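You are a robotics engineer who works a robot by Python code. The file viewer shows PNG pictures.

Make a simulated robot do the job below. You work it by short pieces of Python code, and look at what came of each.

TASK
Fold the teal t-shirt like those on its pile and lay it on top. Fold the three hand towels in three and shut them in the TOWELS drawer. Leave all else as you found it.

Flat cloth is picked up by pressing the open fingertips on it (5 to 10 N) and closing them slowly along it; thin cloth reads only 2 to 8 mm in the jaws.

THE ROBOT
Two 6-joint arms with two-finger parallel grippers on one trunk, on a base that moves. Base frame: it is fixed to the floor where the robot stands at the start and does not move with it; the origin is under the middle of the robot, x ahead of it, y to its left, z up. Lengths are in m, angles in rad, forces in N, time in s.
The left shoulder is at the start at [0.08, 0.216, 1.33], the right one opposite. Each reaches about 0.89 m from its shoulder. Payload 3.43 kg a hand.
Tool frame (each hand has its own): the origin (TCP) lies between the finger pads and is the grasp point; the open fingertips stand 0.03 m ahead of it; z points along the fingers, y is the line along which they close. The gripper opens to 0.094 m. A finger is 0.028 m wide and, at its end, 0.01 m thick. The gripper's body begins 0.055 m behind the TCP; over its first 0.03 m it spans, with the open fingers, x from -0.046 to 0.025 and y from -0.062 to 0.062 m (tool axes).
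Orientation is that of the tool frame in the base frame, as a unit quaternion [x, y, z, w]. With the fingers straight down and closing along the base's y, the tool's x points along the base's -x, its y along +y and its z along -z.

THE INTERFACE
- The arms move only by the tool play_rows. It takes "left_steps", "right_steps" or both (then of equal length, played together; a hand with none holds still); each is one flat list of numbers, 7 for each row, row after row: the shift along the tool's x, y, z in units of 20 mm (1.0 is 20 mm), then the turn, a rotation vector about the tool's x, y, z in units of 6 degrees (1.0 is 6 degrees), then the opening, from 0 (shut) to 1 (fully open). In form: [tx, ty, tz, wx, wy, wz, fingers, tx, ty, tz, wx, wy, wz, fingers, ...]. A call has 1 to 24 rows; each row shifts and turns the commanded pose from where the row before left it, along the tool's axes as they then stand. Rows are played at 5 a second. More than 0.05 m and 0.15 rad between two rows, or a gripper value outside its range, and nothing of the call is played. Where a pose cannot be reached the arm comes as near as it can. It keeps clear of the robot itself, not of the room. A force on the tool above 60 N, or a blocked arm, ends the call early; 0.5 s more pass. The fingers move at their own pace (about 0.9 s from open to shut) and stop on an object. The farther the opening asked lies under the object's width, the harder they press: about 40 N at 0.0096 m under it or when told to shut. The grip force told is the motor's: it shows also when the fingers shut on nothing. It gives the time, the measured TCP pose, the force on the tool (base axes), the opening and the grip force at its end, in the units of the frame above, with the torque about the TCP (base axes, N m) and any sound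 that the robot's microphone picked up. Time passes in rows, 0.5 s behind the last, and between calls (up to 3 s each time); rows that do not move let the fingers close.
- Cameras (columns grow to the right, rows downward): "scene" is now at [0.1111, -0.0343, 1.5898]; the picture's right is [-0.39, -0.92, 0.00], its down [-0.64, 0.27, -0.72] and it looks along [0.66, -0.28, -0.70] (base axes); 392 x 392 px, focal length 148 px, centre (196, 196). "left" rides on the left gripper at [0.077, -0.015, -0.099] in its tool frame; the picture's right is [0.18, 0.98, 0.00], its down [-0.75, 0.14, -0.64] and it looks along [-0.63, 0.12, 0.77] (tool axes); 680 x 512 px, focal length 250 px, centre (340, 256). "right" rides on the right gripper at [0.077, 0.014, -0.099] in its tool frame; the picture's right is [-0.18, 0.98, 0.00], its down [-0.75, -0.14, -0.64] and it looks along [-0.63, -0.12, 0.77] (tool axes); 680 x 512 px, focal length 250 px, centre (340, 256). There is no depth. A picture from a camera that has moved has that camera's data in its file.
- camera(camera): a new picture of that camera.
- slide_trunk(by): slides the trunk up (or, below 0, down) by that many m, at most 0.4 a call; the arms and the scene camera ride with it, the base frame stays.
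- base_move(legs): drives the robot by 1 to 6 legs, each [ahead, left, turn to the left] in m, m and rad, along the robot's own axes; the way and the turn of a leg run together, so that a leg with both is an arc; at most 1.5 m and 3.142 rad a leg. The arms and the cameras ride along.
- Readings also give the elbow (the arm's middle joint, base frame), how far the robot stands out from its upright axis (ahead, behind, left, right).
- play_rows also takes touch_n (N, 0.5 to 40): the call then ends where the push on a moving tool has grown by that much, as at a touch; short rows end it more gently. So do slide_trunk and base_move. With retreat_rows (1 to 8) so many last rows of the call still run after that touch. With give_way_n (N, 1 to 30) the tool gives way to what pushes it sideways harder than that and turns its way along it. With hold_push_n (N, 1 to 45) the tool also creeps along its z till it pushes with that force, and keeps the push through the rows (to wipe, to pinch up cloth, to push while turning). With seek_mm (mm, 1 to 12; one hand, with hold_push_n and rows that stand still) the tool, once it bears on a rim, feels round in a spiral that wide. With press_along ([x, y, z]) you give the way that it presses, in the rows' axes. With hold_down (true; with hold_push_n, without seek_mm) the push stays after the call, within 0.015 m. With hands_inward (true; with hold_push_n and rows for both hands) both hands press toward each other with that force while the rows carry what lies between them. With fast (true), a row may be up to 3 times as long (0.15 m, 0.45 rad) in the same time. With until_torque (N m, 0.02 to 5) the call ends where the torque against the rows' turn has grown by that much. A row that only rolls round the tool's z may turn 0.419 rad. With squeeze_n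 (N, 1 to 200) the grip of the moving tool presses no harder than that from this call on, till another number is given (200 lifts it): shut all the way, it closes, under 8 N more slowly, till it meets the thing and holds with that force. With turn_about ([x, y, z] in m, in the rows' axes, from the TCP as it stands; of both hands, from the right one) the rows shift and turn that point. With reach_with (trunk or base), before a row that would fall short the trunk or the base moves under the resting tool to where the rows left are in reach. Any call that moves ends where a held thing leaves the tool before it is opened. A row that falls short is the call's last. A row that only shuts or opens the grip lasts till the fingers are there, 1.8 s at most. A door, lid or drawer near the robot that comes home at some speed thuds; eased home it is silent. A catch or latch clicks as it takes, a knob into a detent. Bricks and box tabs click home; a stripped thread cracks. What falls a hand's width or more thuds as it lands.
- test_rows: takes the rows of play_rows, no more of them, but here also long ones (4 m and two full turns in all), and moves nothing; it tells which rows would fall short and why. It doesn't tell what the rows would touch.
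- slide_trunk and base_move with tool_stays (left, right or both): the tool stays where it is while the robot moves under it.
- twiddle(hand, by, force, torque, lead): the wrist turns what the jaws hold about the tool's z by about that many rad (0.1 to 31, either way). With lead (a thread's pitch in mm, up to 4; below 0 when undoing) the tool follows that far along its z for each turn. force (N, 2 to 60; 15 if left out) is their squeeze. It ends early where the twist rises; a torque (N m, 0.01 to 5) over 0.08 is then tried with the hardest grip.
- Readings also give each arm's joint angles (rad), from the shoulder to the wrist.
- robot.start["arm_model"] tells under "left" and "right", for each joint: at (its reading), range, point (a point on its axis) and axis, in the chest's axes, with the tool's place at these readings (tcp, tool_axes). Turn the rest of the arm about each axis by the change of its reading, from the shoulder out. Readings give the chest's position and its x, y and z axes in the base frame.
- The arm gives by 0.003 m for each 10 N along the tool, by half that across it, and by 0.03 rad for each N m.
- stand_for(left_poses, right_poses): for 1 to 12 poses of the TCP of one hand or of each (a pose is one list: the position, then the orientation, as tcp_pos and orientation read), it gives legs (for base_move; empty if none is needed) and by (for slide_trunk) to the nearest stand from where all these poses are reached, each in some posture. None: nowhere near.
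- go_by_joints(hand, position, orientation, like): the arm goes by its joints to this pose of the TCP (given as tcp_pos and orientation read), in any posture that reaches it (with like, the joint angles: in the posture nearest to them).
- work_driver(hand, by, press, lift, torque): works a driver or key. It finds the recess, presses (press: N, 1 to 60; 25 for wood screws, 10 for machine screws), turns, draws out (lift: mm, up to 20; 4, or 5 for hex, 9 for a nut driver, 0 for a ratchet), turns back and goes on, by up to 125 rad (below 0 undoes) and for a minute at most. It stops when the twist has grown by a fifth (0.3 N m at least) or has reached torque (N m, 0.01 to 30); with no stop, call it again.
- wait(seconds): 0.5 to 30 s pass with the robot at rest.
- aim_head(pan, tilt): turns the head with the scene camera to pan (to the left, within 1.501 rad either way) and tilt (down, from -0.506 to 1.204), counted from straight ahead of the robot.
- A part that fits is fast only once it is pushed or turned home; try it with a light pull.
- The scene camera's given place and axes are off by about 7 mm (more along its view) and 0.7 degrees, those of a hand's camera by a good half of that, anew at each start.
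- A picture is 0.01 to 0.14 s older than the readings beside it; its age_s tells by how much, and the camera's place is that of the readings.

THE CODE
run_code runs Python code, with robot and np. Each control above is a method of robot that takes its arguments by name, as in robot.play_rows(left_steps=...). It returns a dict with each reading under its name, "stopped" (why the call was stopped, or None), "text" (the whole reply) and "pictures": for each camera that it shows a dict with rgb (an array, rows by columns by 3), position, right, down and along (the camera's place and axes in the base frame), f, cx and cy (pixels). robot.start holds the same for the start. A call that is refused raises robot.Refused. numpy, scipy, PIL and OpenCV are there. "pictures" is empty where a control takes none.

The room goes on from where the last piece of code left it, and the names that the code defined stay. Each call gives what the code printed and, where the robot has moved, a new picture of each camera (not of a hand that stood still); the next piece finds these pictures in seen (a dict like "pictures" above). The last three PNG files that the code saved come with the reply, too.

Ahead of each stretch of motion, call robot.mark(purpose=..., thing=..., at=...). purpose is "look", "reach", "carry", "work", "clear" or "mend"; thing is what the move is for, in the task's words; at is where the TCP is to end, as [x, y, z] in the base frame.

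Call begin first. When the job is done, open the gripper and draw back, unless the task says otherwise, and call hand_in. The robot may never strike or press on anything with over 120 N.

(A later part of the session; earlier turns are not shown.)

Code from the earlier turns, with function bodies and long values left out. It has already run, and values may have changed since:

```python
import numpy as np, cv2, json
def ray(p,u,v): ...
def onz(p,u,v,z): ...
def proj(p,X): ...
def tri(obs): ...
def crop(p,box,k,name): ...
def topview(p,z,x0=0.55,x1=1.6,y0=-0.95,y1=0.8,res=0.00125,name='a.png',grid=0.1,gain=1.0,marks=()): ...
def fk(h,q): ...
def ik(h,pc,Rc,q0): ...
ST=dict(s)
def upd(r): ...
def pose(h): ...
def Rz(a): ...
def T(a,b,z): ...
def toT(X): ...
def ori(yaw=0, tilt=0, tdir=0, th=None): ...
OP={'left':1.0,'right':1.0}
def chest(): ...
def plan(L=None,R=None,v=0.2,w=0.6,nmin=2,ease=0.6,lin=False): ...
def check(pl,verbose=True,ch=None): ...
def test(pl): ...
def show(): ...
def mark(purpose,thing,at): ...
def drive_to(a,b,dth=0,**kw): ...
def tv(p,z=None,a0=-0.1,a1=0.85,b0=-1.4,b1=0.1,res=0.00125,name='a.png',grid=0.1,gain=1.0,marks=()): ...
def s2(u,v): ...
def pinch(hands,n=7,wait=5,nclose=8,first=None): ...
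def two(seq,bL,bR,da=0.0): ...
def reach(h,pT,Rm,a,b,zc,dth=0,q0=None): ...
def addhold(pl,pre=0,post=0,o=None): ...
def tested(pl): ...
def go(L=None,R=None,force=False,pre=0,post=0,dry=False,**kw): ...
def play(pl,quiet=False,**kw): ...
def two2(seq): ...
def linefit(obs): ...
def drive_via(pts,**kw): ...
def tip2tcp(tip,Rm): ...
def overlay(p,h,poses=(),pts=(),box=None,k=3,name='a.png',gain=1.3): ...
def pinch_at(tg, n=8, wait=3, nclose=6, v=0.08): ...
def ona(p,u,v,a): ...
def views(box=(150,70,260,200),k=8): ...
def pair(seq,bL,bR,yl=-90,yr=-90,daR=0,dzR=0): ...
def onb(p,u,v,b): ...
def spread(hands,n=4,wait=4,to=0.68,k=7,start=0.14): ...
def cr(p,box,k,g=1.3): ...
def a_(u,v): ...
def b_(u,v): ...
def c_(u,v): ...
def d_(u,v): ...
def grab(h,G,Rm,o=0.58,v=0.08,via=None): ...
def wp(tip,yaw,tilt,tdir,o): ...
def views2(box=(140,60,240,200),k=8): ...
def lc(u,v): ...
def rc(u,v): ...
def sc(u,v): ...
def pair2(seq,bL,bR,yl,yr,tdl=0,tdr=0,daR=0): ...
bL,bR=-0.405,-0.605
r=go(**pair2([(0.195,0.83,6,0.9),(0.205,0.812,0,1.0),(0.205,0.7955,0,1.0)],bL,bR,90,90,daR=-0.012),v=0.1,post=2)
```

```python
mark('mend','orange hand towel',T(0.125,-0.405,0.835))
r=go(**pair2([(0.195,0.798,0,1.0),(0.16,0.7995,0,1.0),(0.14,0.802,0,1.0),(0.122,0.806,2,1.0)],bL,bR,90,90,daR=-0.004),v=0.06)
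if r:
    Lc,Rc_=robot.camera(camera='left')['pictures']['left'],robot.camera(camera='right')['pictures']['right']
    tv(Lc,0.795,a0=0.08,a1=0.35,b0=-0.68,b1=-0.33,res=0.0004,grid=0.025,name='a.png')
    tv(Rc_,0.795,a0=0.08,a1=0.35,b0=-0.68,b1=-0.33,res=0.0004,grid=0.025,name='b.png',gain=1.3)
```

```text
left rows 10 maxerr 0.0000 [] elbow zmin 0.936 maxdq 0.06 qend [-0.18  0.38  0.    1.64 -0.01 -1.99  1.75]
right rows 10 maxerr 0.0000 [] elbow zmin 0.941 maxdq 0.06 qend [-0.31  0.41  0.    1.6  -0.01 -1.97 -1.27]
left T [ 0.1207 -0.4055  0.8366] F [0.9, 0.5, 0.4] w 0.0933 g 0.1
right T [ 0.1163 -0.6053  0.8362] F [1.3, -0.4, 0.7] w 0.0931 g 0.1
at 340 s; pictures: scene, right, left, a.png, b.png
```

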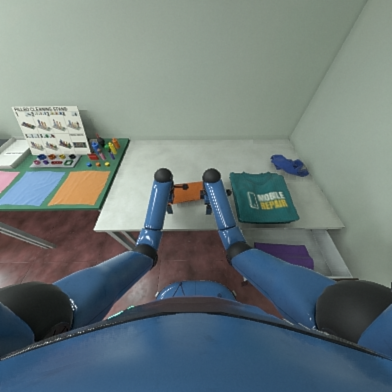

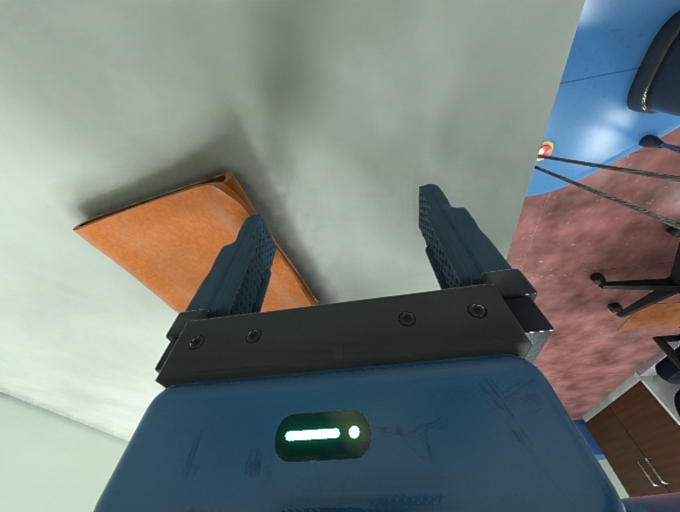

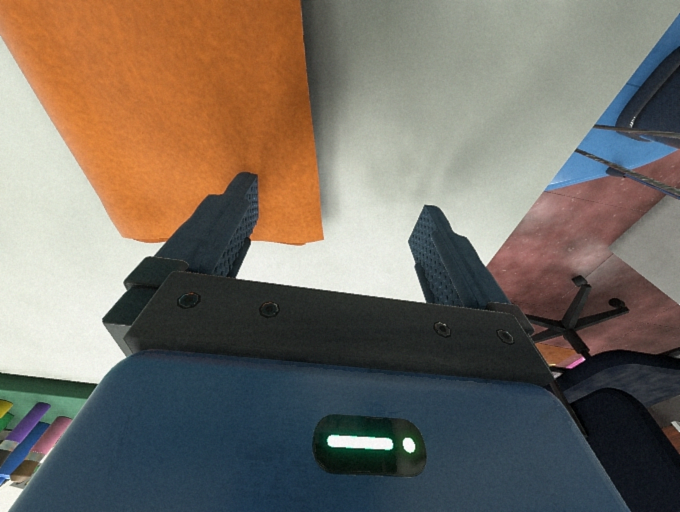

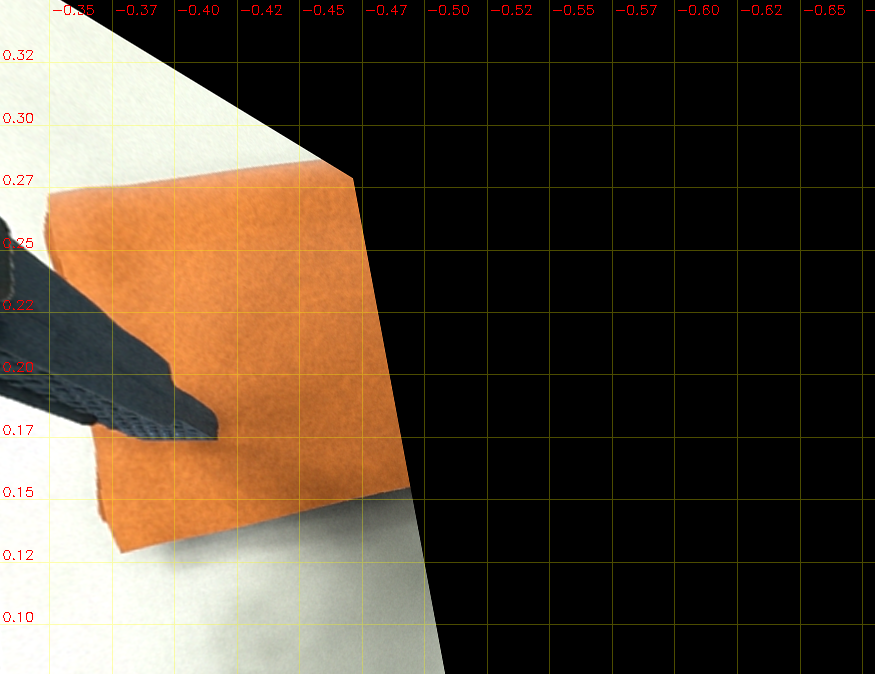

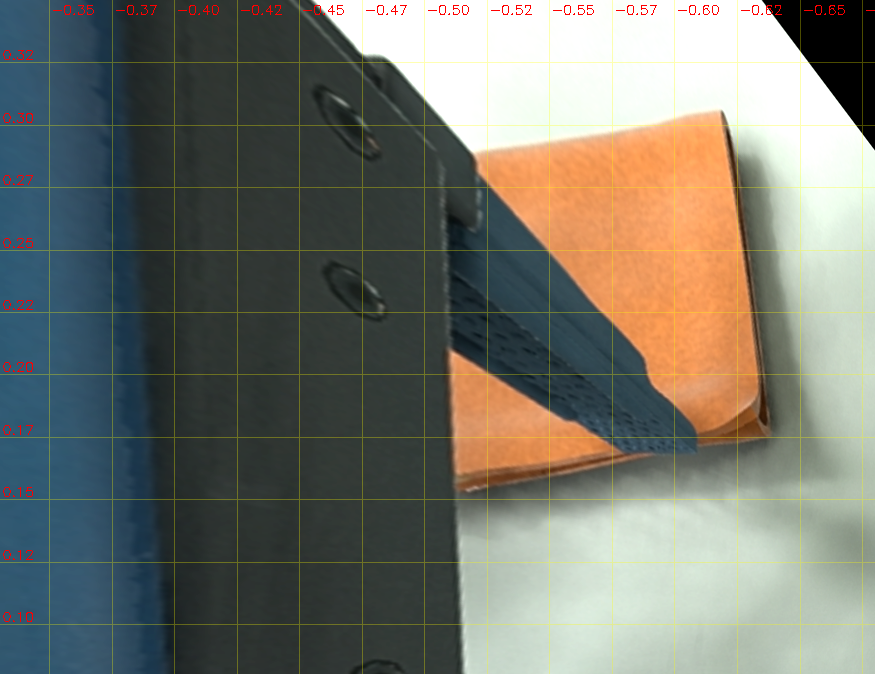

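```python
pl_,pr_=(0.1865,-0.391),(0.2155,-0.604)
mark('reach','orange hand towel',T(*pl_,0.82))
L=[wp((0.15,-0.40,0.822),94,3,0,0.8),wp((*pl_,0.816),98.5,0,0,0.64),wp((*pl_,0.80),98.5,0,0,0.64)]
R=[wp((0.16,-0.605,0.826),94,3,0,0.8),wp((*pr_,0.822),98.5,0,0,0.64),wp((*pr_,0.80),98.5,0,0,0.64)]
r=go(L,R,v=0.09,w=0.4)
if r:
    cr(robot.camera(camera='right')['pictures']['right'],(200,130,460,290),5,1.3).save('a.png')
```

```text
left rows 10 maxerr 0.0000 [] elbow zmin 0.936 maxdq 0.08 qend [-0.13  0.57  0.    1.31 -0.   -1.88  1.85]
right rows 10 maxerr 0.0000 [] elbow zmin 0.941 maxdq 0.12 qend [-0.26  0.71  0.    1.06  0.   -1.77 -1.46]
left T [ 0.1864 -0.3906  0.8297] F [-0.4, 0.4, -0.1] w 0.0601 g 0.1
right T [ 0.2157 -0.6041  0.8294] F [-0.2, 1.1, 2.2] w 0.0592 g 0.1
at 342 s; pictures: scene, right, left, a.png
```

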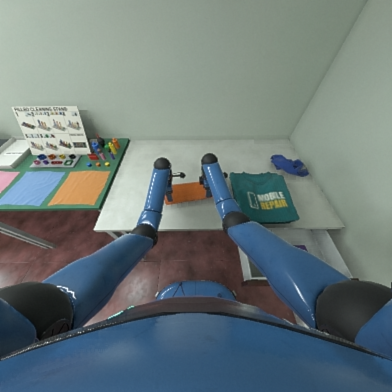

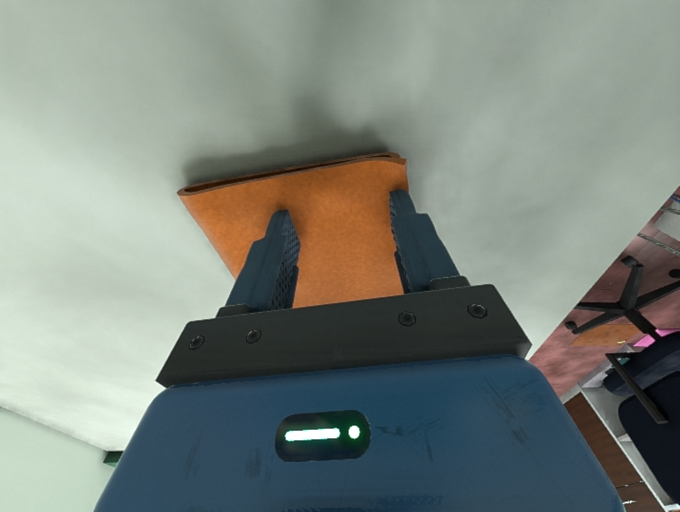

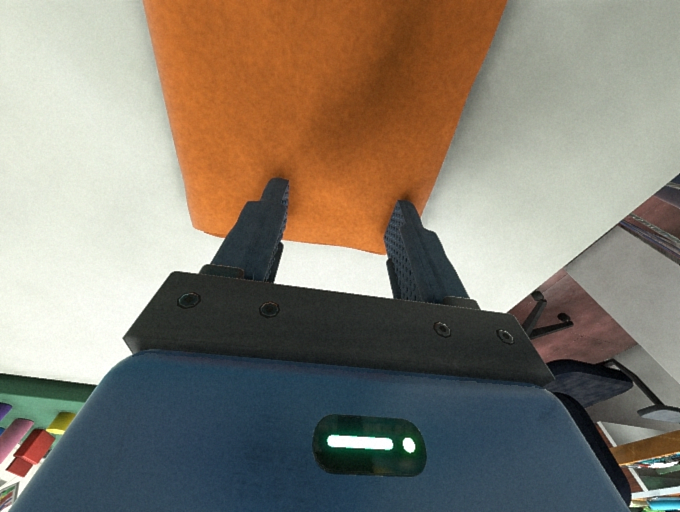

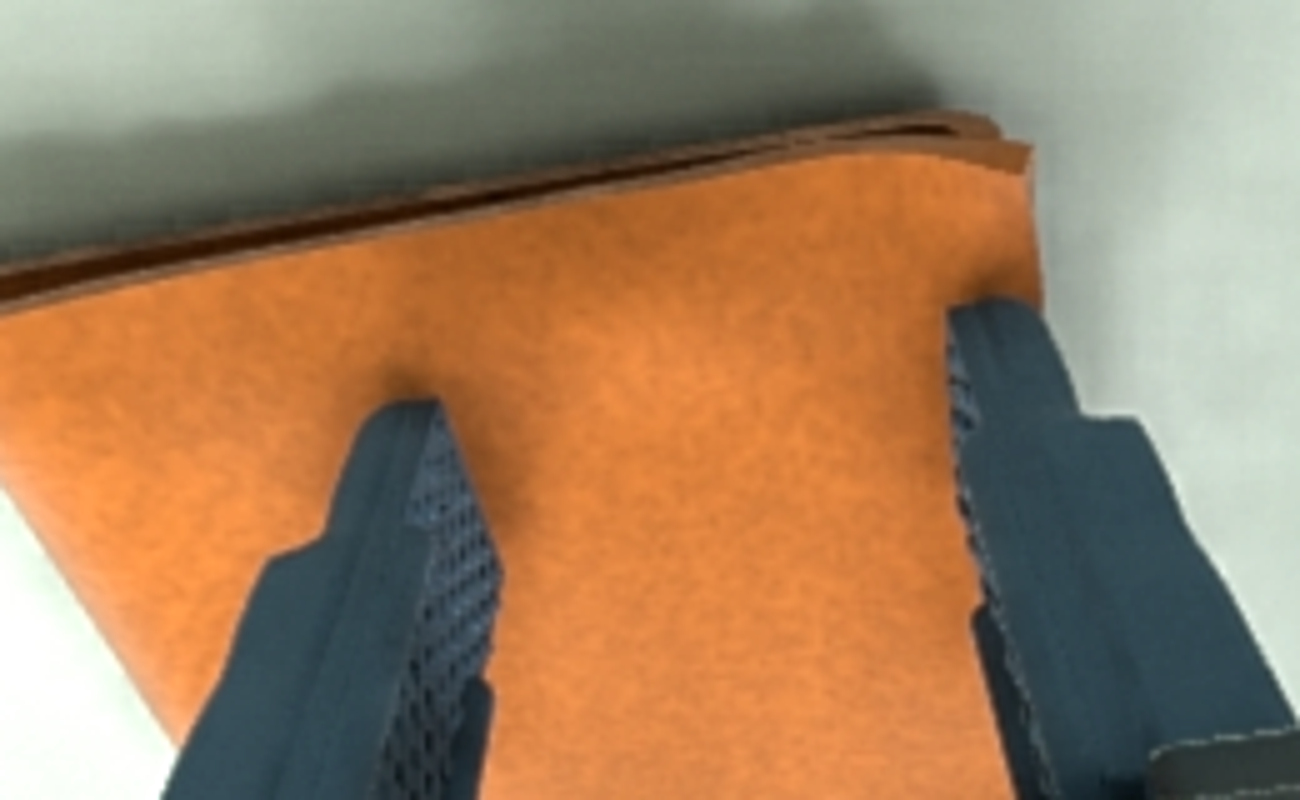

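```python
mark('work','orange hand towel',T(*pl_,0.82))
r=pinch(['left','right'],n=9,wait=4,nclose=8)
if min(ST['left_gripper_width'],ST['right_gripper_width'])>0.009:
    sep=np.linalg.norm(np.subtract(pl_,pr_))+0.002;bc=-0.505;bL,bR=bc+sep/2,bc-sep/2;print(sep)
    mark('carry','orange hand towel',T(0.16,bL,0.93))
    r=go([wp((*pl_,0.82),98.5,4,0,0),wp((0.17,bL,0.90),90,17,0,0)],[wp((*pr_,0.82),98.5,4,0,0),wp((0.17,bR,0.90),90,17,0,0)],v=0.12)
    cr(robot.camera(camera='right')['pictures']['right'],(230,100,460,290),5,1.2).save('a.png')
```

```text
left T [ 0.1862 -0.3916  0.8215] F [0.2, -1.6, 9.9] w 0.0121 g 37.7
right T [ 0.2156 -0.6032  0.8211] F [-0.4, 1.5, 9.0] w 0.0141 g 35.2
0.21696511344867098
left rows 8 maxerr 0.0000 [] elbow zmin 0.950 maxdq 0.09 qend [-0.17  0.45  0.    1.82 -0.05 -1.97  1.71]
right rows 8 maxerr 0.0000 [] elbow zmin 0.956 maxdq 0.13 qend [-0.3   0.48  0.    1.76 -0.09 -1.96 -1.32]
left T [ 0.1622 -0.3965  0.9241] F [1.0, -4.0, -0.4] w 0.0114 g 35.6
right T [ 0.1619 -0.6134  0.9234] F [-1.6, 2.6, -1.7] w 0.0132 g 31.0
at 351 s; pictures: scene, right, left, a.png
```

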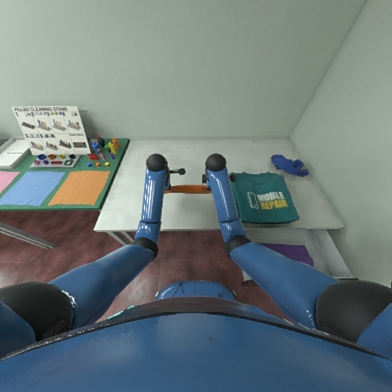

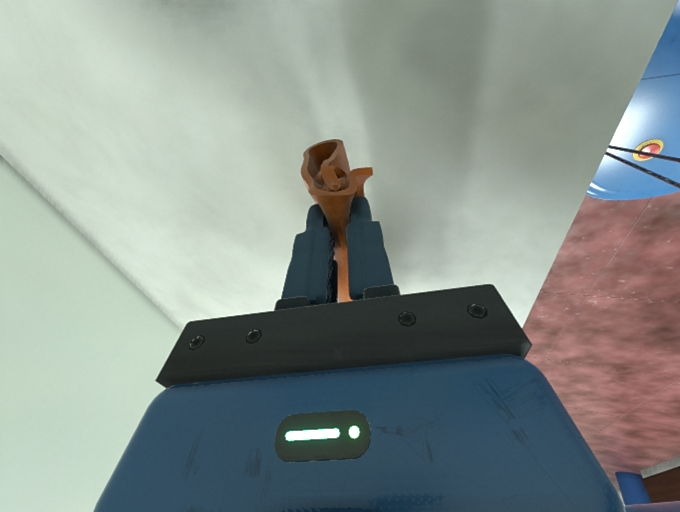

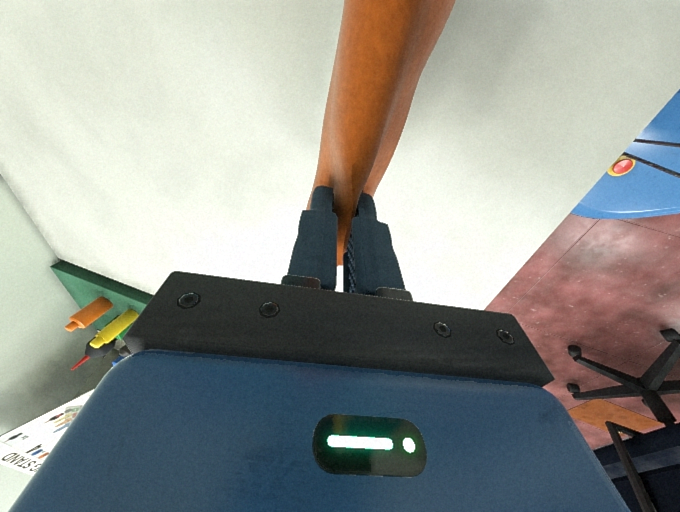

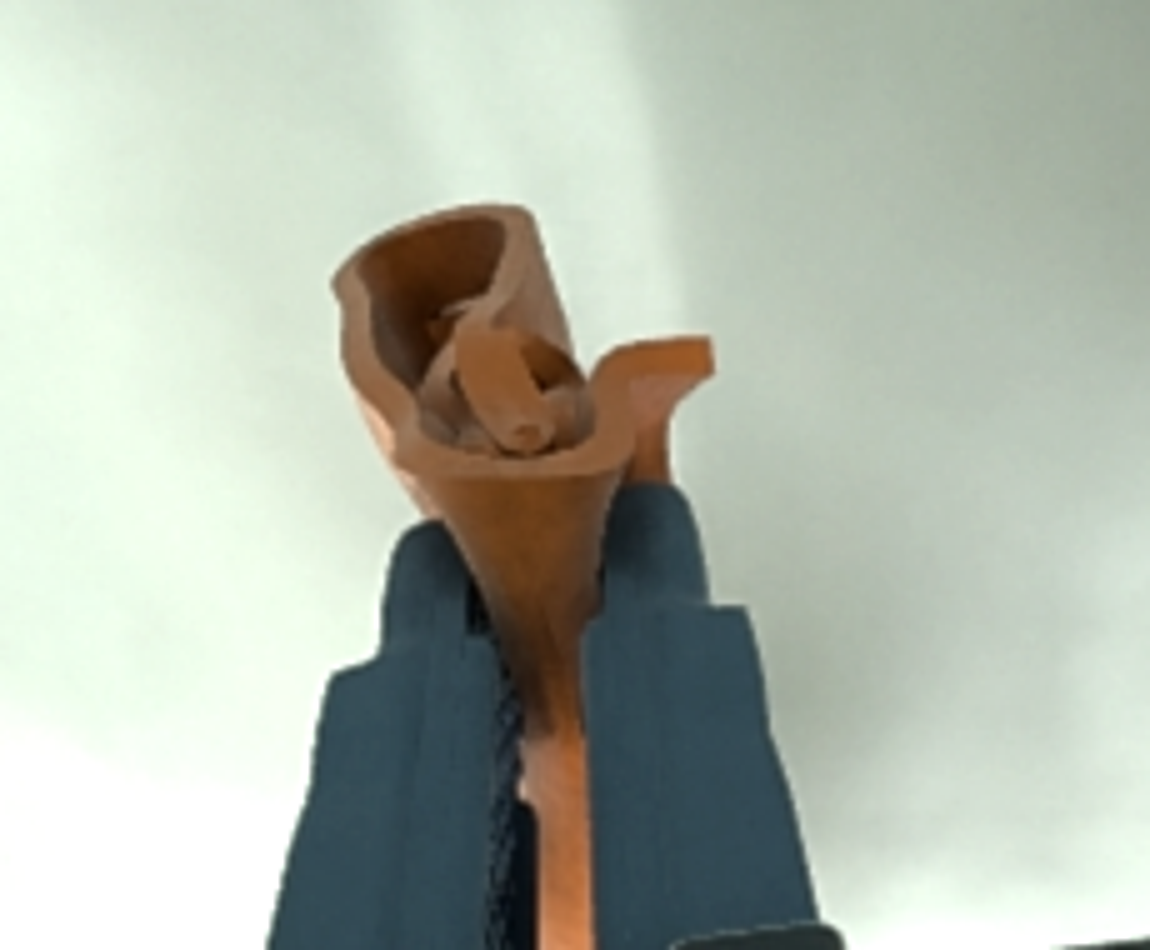

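```python
mark('carry','orange hand towel',T(-0.10,-0.78,0.925))
r=drive_via([(-0.66,-0.62,0),(-0.69,-0.91,0)])
tv(robot.camera(camera='left')['pictures']['left'],0.668,a0=-0.28,a1=0.05,b0=-1.25,b1=-0.7,res=0.0006,grid=0.05,name='a.png')
tv(robot.camera(camera='right')['pictures']['right'],0.668,a0=-0.28,a1=0.05,b0=-1.25,b1=-0.7,res=0.0006,grid=0.05,name='b.png');
```

```text
base [-0.681  -0.9049  0.    ] 0.005 None [0.62, 0.35, 0.31, 0.37] 1.2595
left T [-0.0964 -0.7655  0.9238] F [1.9, -3.0, -1.7] w 0.0114 g 36.0
right T [-0.0953 -0.9827  0.9234] F [-1.3, 4.8, 0.4] w 0.0132 g 31.8
at 355 s; pictures: scene, right, left, a.png, b.png
```

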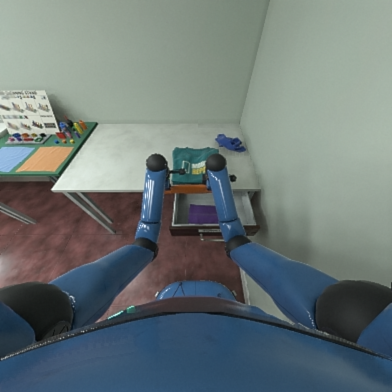

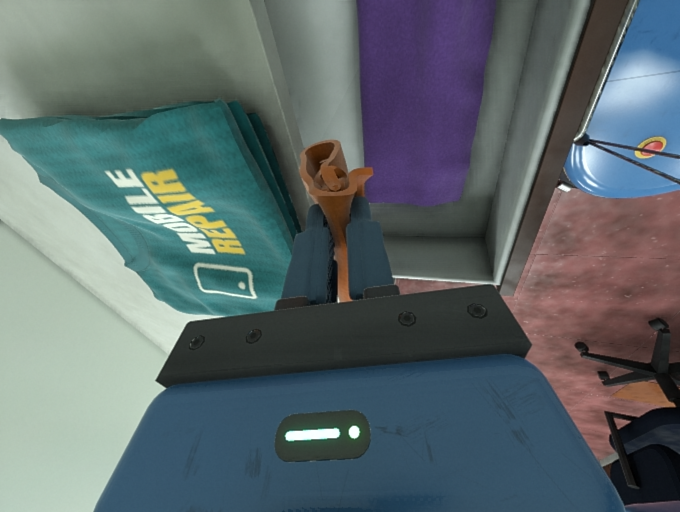

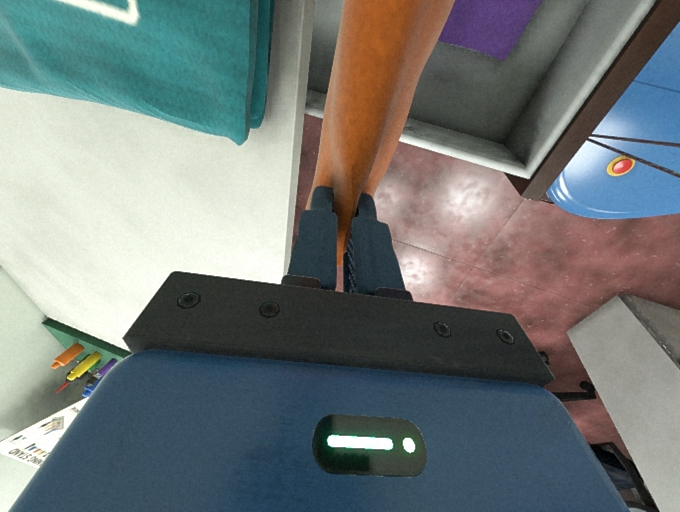

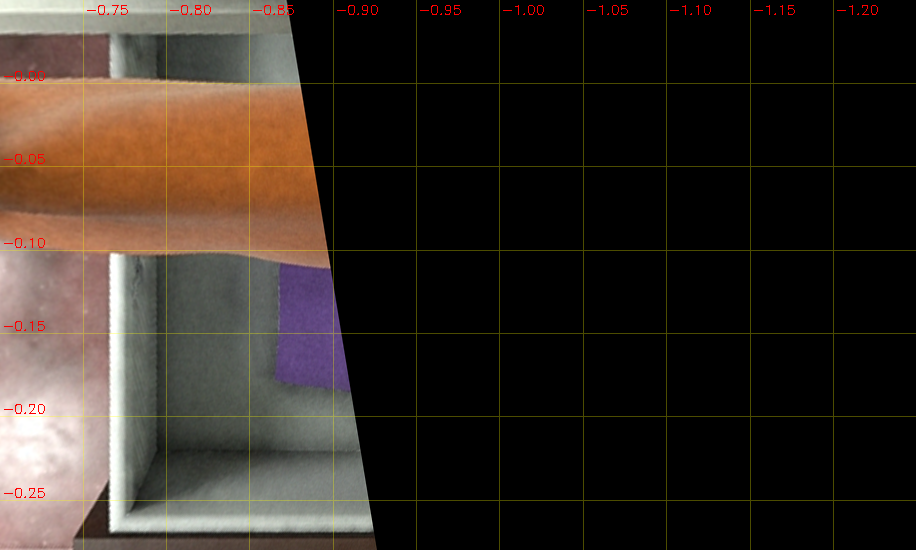

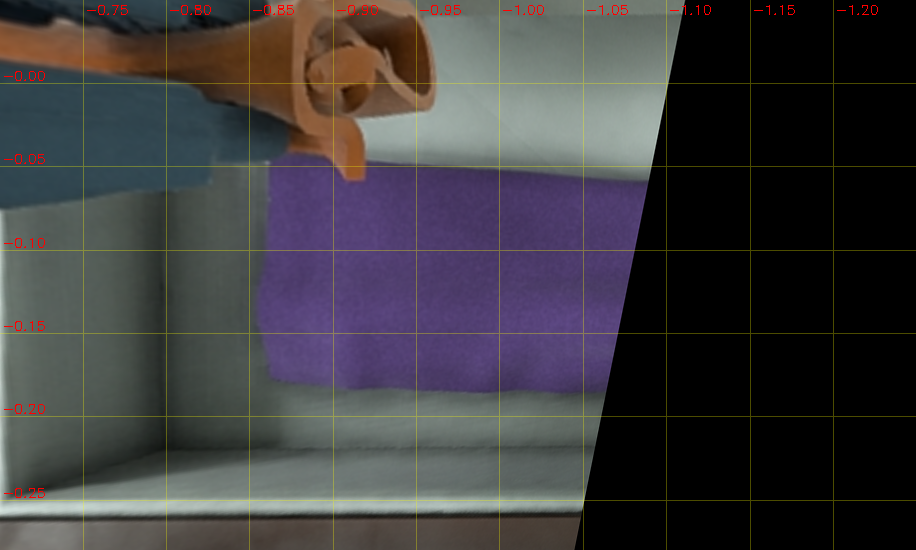

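```python
show()
from PIL import Image
for c in ['scene','left','right']:
    r=robot.camera(camera=c)
    p=r['pictures'][c]
    globals()['Q_'+c]=p
    Image.fromarray(p['rgb']).save(f'q_{c}.png')
```

```text
left T [-0.0964 -0.7655  0.9238] F [1.9, -3.0, -1.7] w 0.0114 g 36.0
right T [-0.0953 -0.9827  0.9234] F [-1.3, 4.8, 0.4] w 0.0132 g 31.8
at 355 s; pictures: q_scene.png, q_left.png, q_right.png
```

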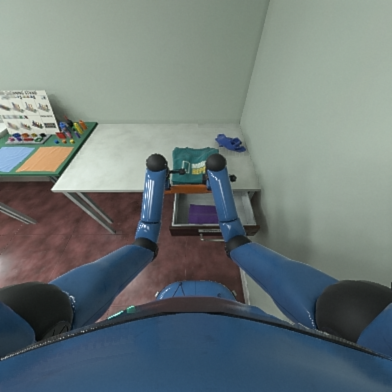

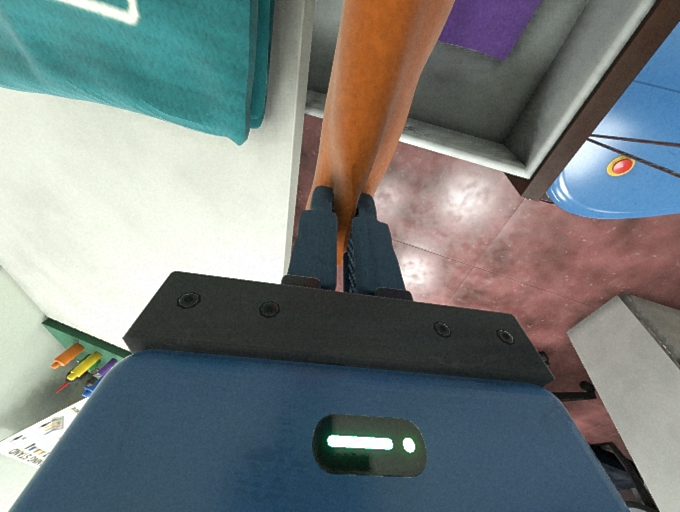

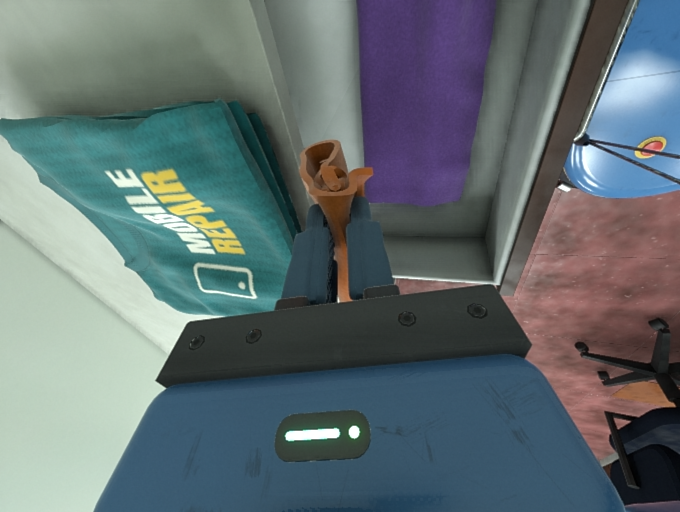

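```python
cr(Q_right,(270,120,410,260),6,1.5).save('a.png')
cr(Q_scene,(150,140,270,250),8,1.5).save('b.png')
```

```text
at 355 s; pictures: a.png, b.png
```

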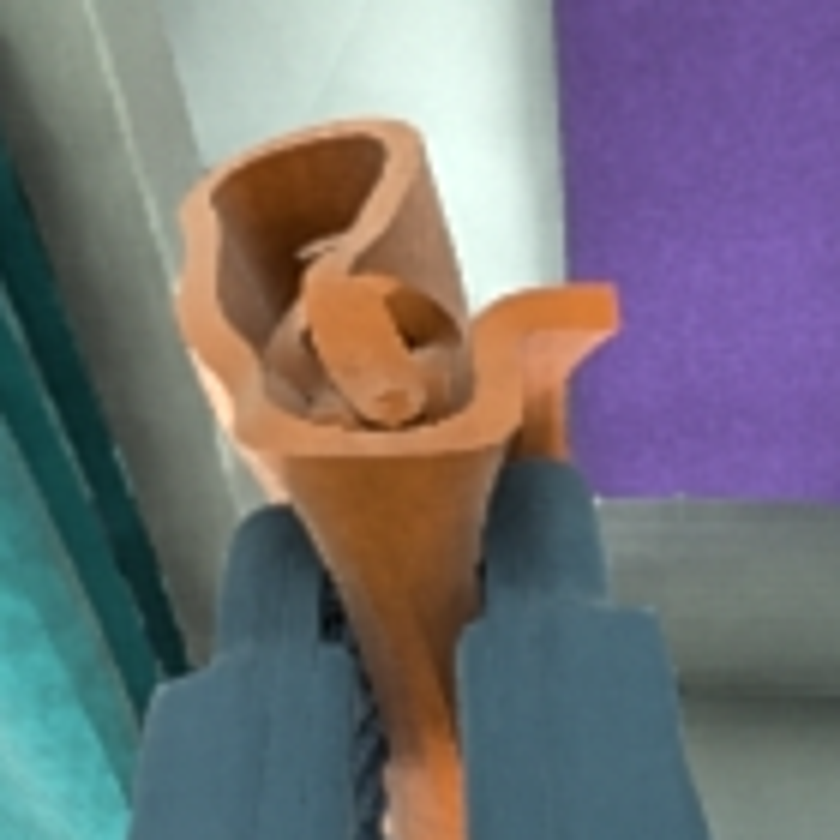

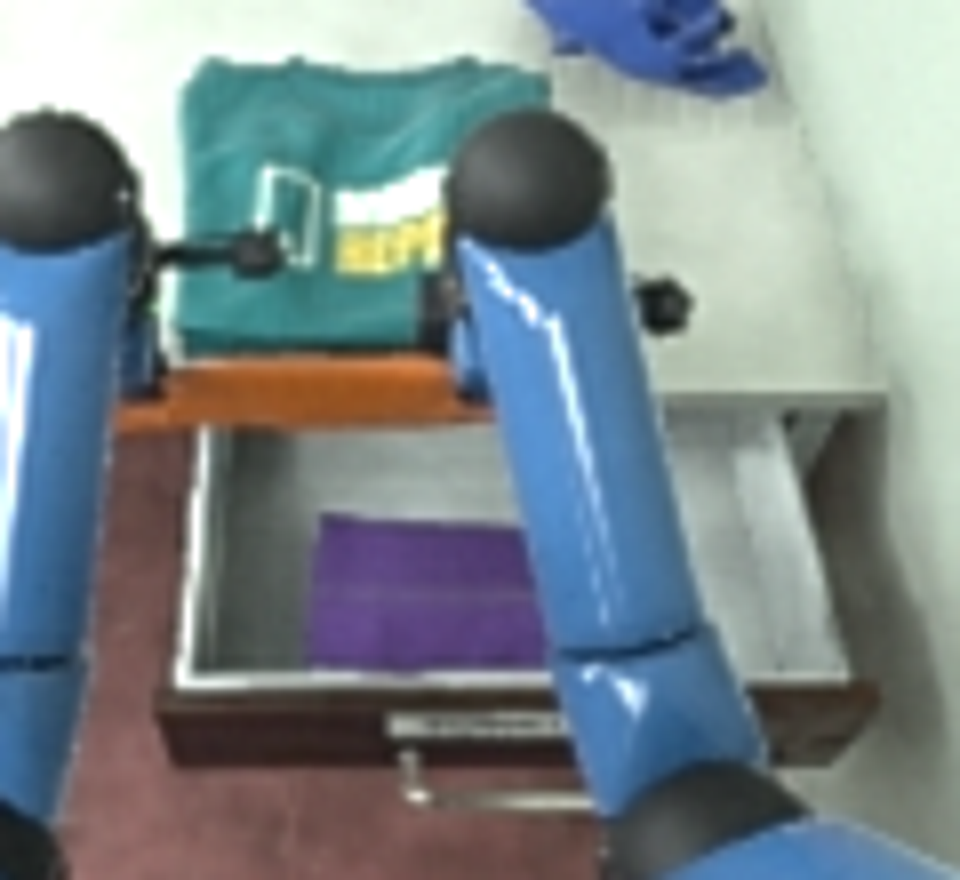

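```python
seq=[(-0.085,0.812,15,0),(-0.08,0.746,13,0),(-0.11,0.720,7,0),(-0.14,0.708,2,0),(-0.135,0.691,0,0)]
kw=pair2(seq,-0.894,-1.111,90,90,daR=-0.004)
mark('carry','orange hand towel into the TOWELS drawer',kw['R'][-1][0])
r=go(**kw,v=0.12)
```

```text
left rows 15 maxerr 0.0000 [] elbow zmin 0.943 maxdq 0.08 qend [-0.41  0.46  0.    1.14  0.   -1.61  1.97]
right rows 15 maxerr 0.0000 [] elbow zmin 0.920 maxdq 0.07 qend [-0.02  0.31  0.    1.38 -0.   -1.69 -1.54]
left T [-0.1357 -0.8933  0.7218] F [0.9, -1.7, 1.1] w 0.0112 g 34.8
right T [-0.1389 -1.1094  0.7214] F [-1.9, 0.6, 2.1] w 0.0128 g 29.7
at 358 s; pictures: scene, right, left
```

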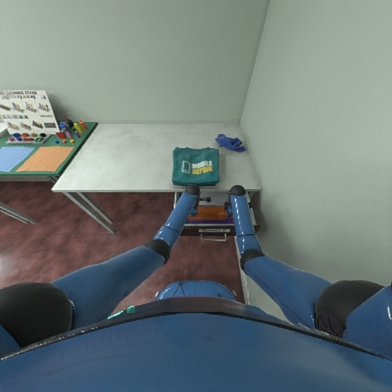

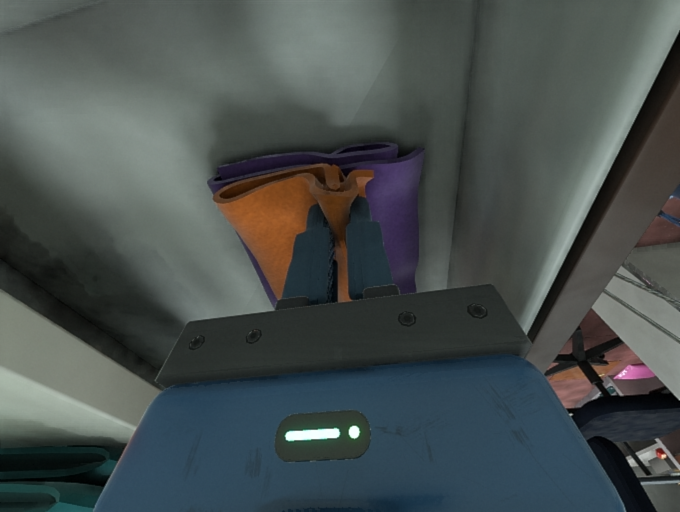

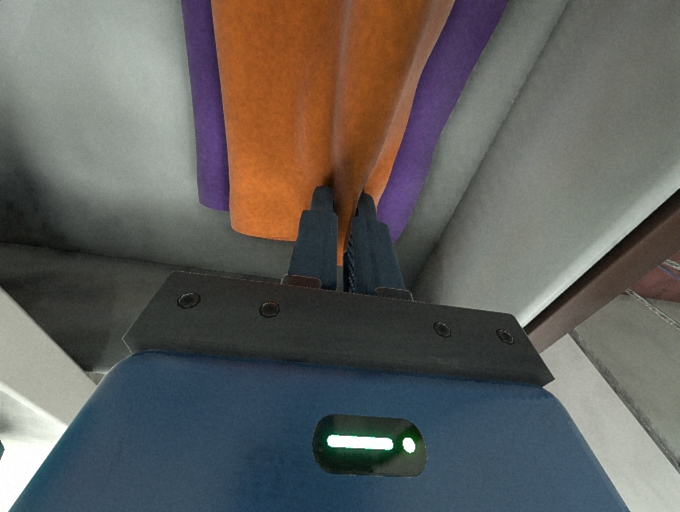

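```python
mark('work','smooth the orange hand towel flat',pose('right')[0])
r=spread(['left','right'],n=5,wait=6)
```

```text
left T [-0.1362 -0.8929  0.709 ] F [-0.6, -0.8, 2.7] w 0.0638 g 0.0
right T [-0.1401 -1.1096  0.7089] F [-1.7, -0.6, 2.5] w 0.064 g 0.0
at 363 s; pictures: scene, right, left
```

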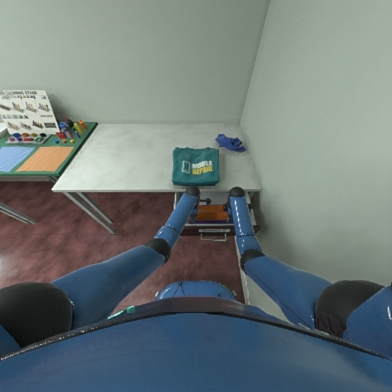

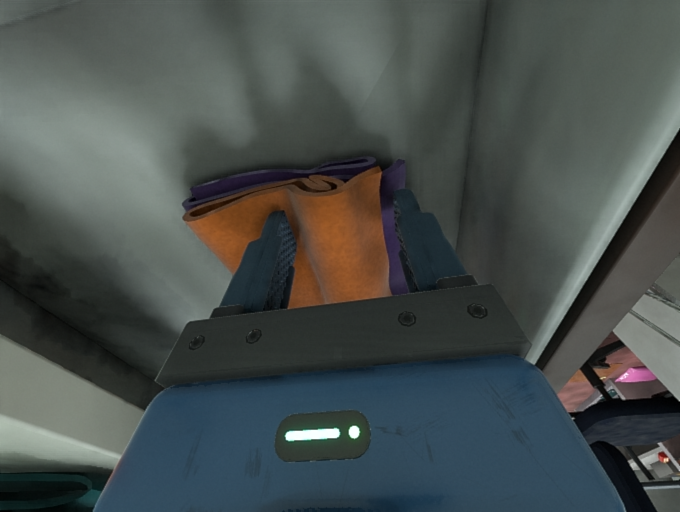

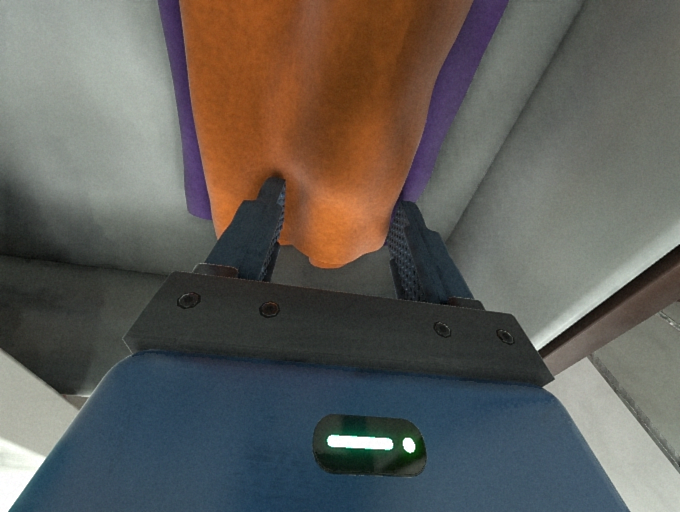

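```python
P25=dict(seen)
cr(seen['right'],(170,130,440,270),4,1.6).save('a.png')
cr(seen['left'],(170,130,440,290),4,1.6).save('b.png')
pr=seen['right'];pl_=seen['left']
for nm,(u,v) in dict(far=(186,214),hem=(381,168),bul=(318,177),bul2=(343,182),pfar=(184,205),pfold=(376,160),phem=(404,160)).items():
    print(nm,onb(pr,u,v,-1.138))
for nm,(u,v) in dict(farL=(217,243),farT=(178,0),nearT=(473,0),nearL=(385,245),pfarL=(188,213),pnearT=(508,0),pfarT=(157,0)).items():
    print(nm,onz(pl_,u,v,0.678))
```

```text
far [-0.0693 -1.138   0.7017]
hem [-0.1659 -1.138   0.6891]
bul [-0.1346 -1.138   0.6859]
bul2 [-0.1473 -1.138   0.6974]
pfar [-0.0621 -1.138   0.6902]
pfold [-0.1648 -1.138   0.6775]
phem [-0.1777 -1.138   0.6845]
farL [ 0.7845 -0.2701  0.678 ]
farT [ 0.8051 -0.3823  0.678 ]
nearT [ 0.7036 -0.4215  0.678 ]
nearL [ 0.6806 -0.3083  0.678 ]
pfarL [ 0.8021 -0.2875  0.678 ]
pnearT [ 0.6916 -0.4262  0.678 ]
pfarT [ 0.8123 -0.3795  0.678 ]
at 363 s; pictures: a.png, b.png
```

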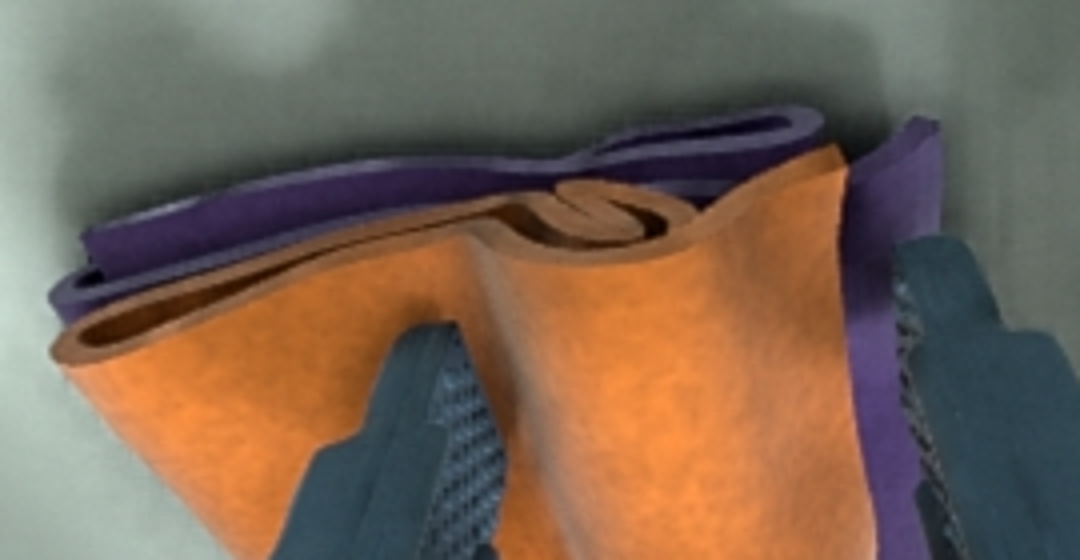

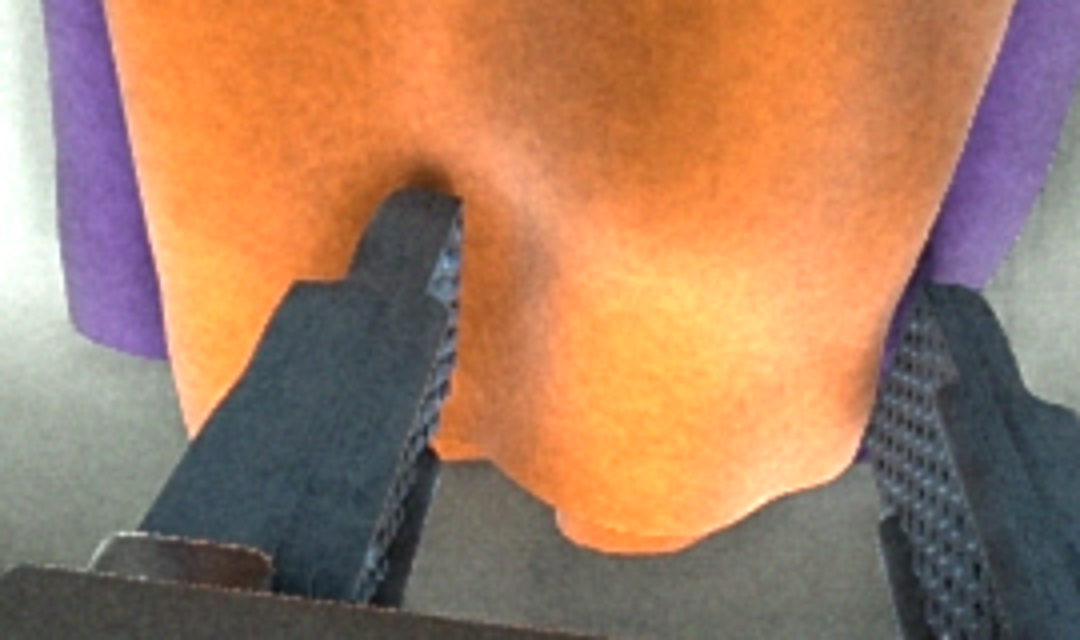

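```python
mark('mend','orange hand towel: take it up again by the pleat',pose('right')[0]+[0,0,0.001])
pl={h:dict(rows=np.array([[0,0,-0.05 if i==0 else 0,0,0,0,o] for i,o in enumerate(list(np.linspace(OP[h],0,7)[1:])+[0,0])],float)) for h in('left','right')}
r=play(pl)
wl,wr=ST['left_opening'] if 'left_opening' in ST else None, None
print([k for k in ST if 'left' in k])
```

```text
left T [-0.1352 -0.8931  0.7105] F [1.7, -1.6, 2.4] w 0.0147 g 34.9
right T [-0.1391 -1.1096  0.7097] F [-0.9, 1.0, -1.1] w 0.015 g 39.7
['left_tcp_pos', 'left_orientation', 'left_wrist_force', 'left_ft_torque', 'left_gripper_width', 'left_gripper_force', 'left_joint angles', 'left_elbow', 'trunk travel left (down, up)', "left joints allow a turn about the tool's z of", 'left_mean force', 'left hand out of reach, approached as far as the arm can']
at 369 s; pictures: scene, right, left
```

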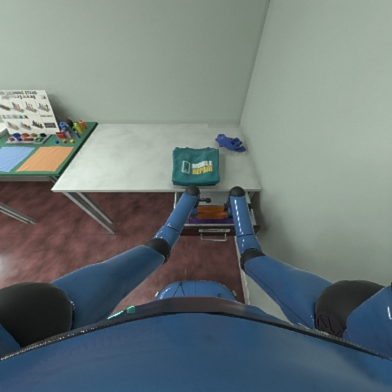

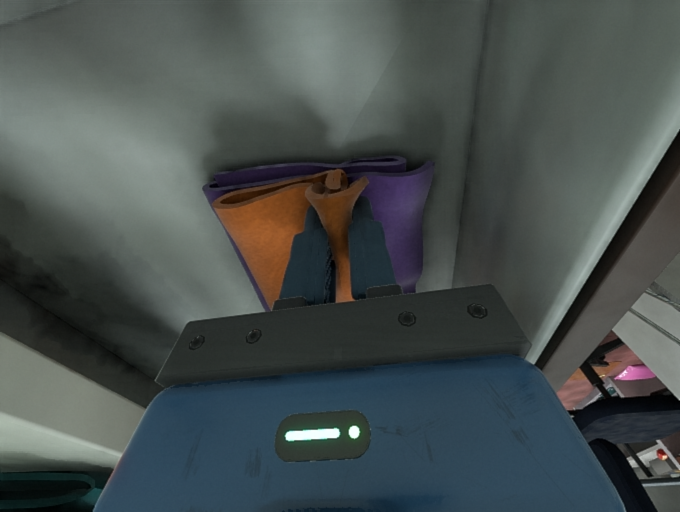

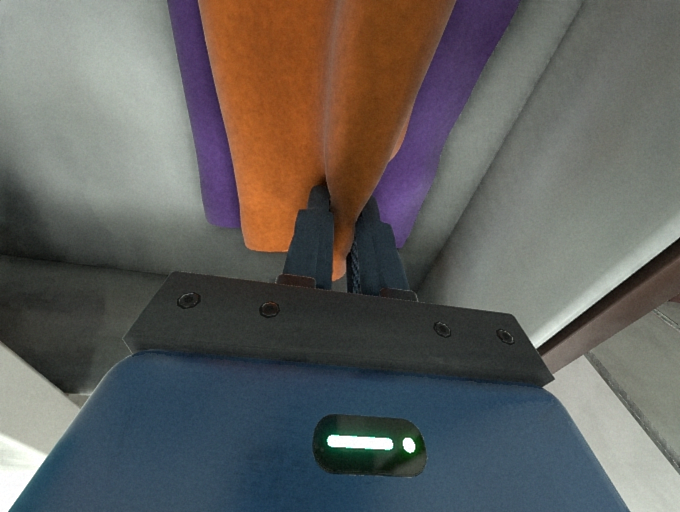

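```python
Ls=[wp((-0.125,-0.893,0.74),90,4,0,0),wp((-0.105,-0.865,0.825),90,11,0,0),wp((-0.09,-0.7655,0.895),90,17,0,0)]
Rs=[wp((-0.128,-1.110,0.74),90,4,0,0),wp((-0.107,-1.082,0.825),90,11,0,0),wp((-0.09,-0.9825,0.895),90,17,0,0)]
mark('mend','orange hand towel: lift it out of the drawer',Rs[-1][0])
r=go(L=Ls,R=Rs,v=0.15)
cr(seen['right'],(270,120,410,260),6,1.5).save('a.png')
```

```text
left rows 12 maxerr 0.0000 [] elbow zmin 0.947 maxdq 0.09 qend [-0.17  0.43  0.    1.82 -0.05 -1.97  1.71]
right rows 12 maxerr 0.0000 [] elbow zmin 0.925 maxdq 0.08 qend [-0.3   0.46  0.    1.77 -0.1  -1.95 -1.31]
left T [-0.0996 -0.767   0.9231] F [0.4, -1.7, -0.6] w 0.0143 g 33.0
right T [-0.099  -0.9822  0.9225] F [-1.5, -0.1, -0.1] w 0.0141 g 37.6
at 372 s; pictures: scene, right, left, a.png
```

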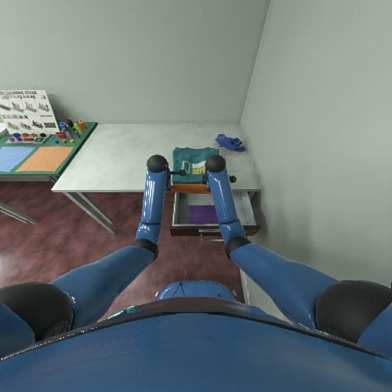

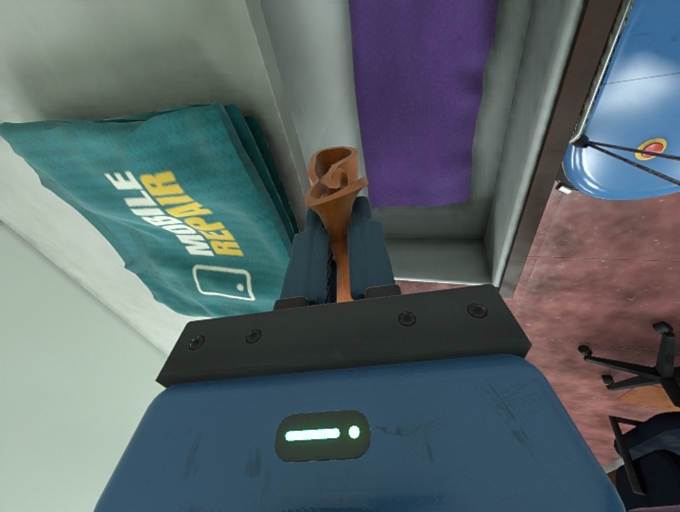

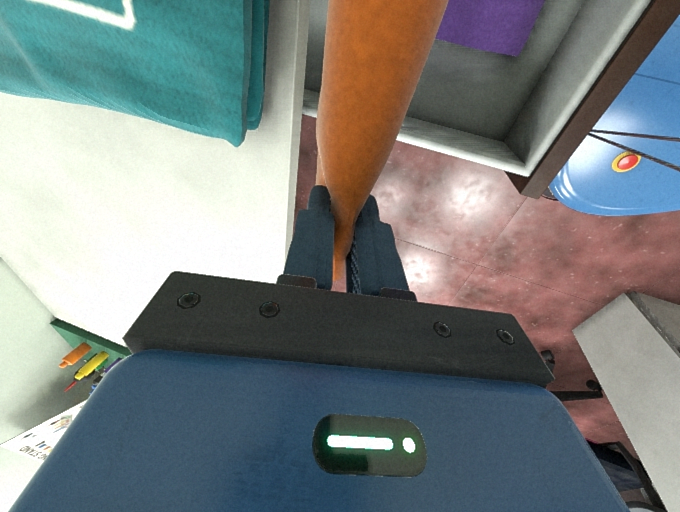

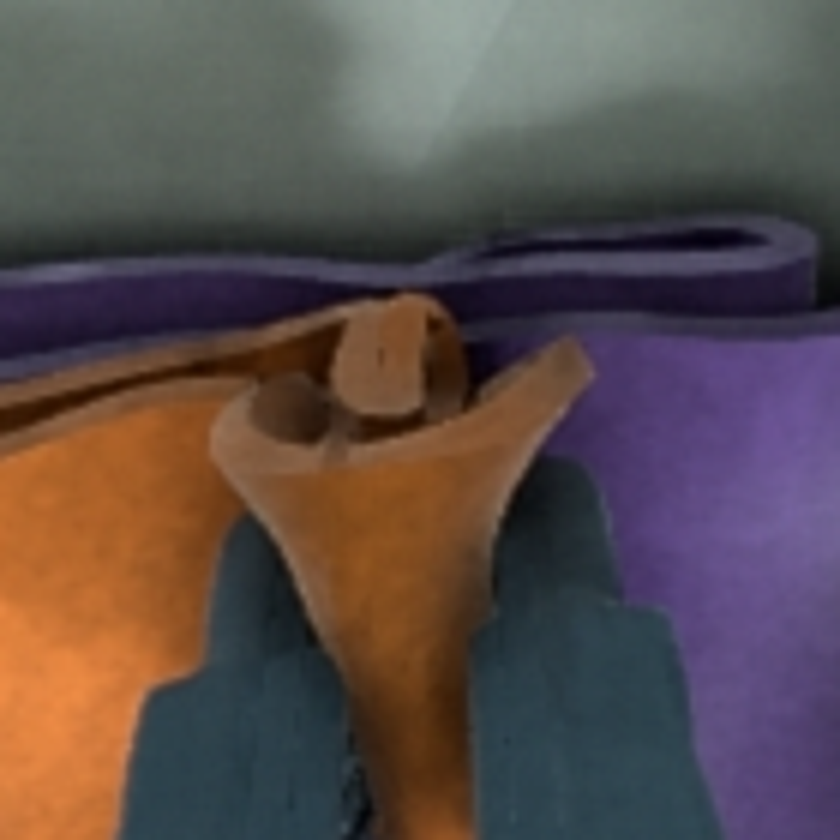

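```python
mark('mend','orange hand towel: set it on the table to take a better grip',T(0.05,-0.69,0.82))
r=drive_via([(-0.66,-0.66,0),(-0.555,-0.585,0)])
seq=[(0.105,0.858,13,0),(0.075,0.832,7,0),(0.045,0.818,2,0),(0.05,0.800,0,0)]
kw=pair2(seq,-0.455,-0.671,90,90)
print(go(**kw,v=0.12,dry=True))
```

```text
base [-0.5623 -0.5912  0.    ] 0.009 None [0.62, 0.41, 0.37, 0.36] 1.2595
left T [ 0.0238 -0.4474  0.9228] F [0.3, -1.1, -0.2] w 0.0143 g 33.3
right T [ 0.0241 -0.6628  0.9221] F [-1.0, 0.5, 0.1] w 0.0141 g 37.7
left rows 10 maxerr 0.0000 [] elbow zmin 0.946 maxdq 0.13 qend [-0.16  0.57  0.    1.31 -0.   -1.88  1.73]
right rows 10 maxerr 0.0000 [] elbow zmin 0.952 maxdq 0.12 qend [-0.24  0.59  0.    1.27  0.   -1.86 -1.33]
True
at 376 s; pictures: scene, right, left
```

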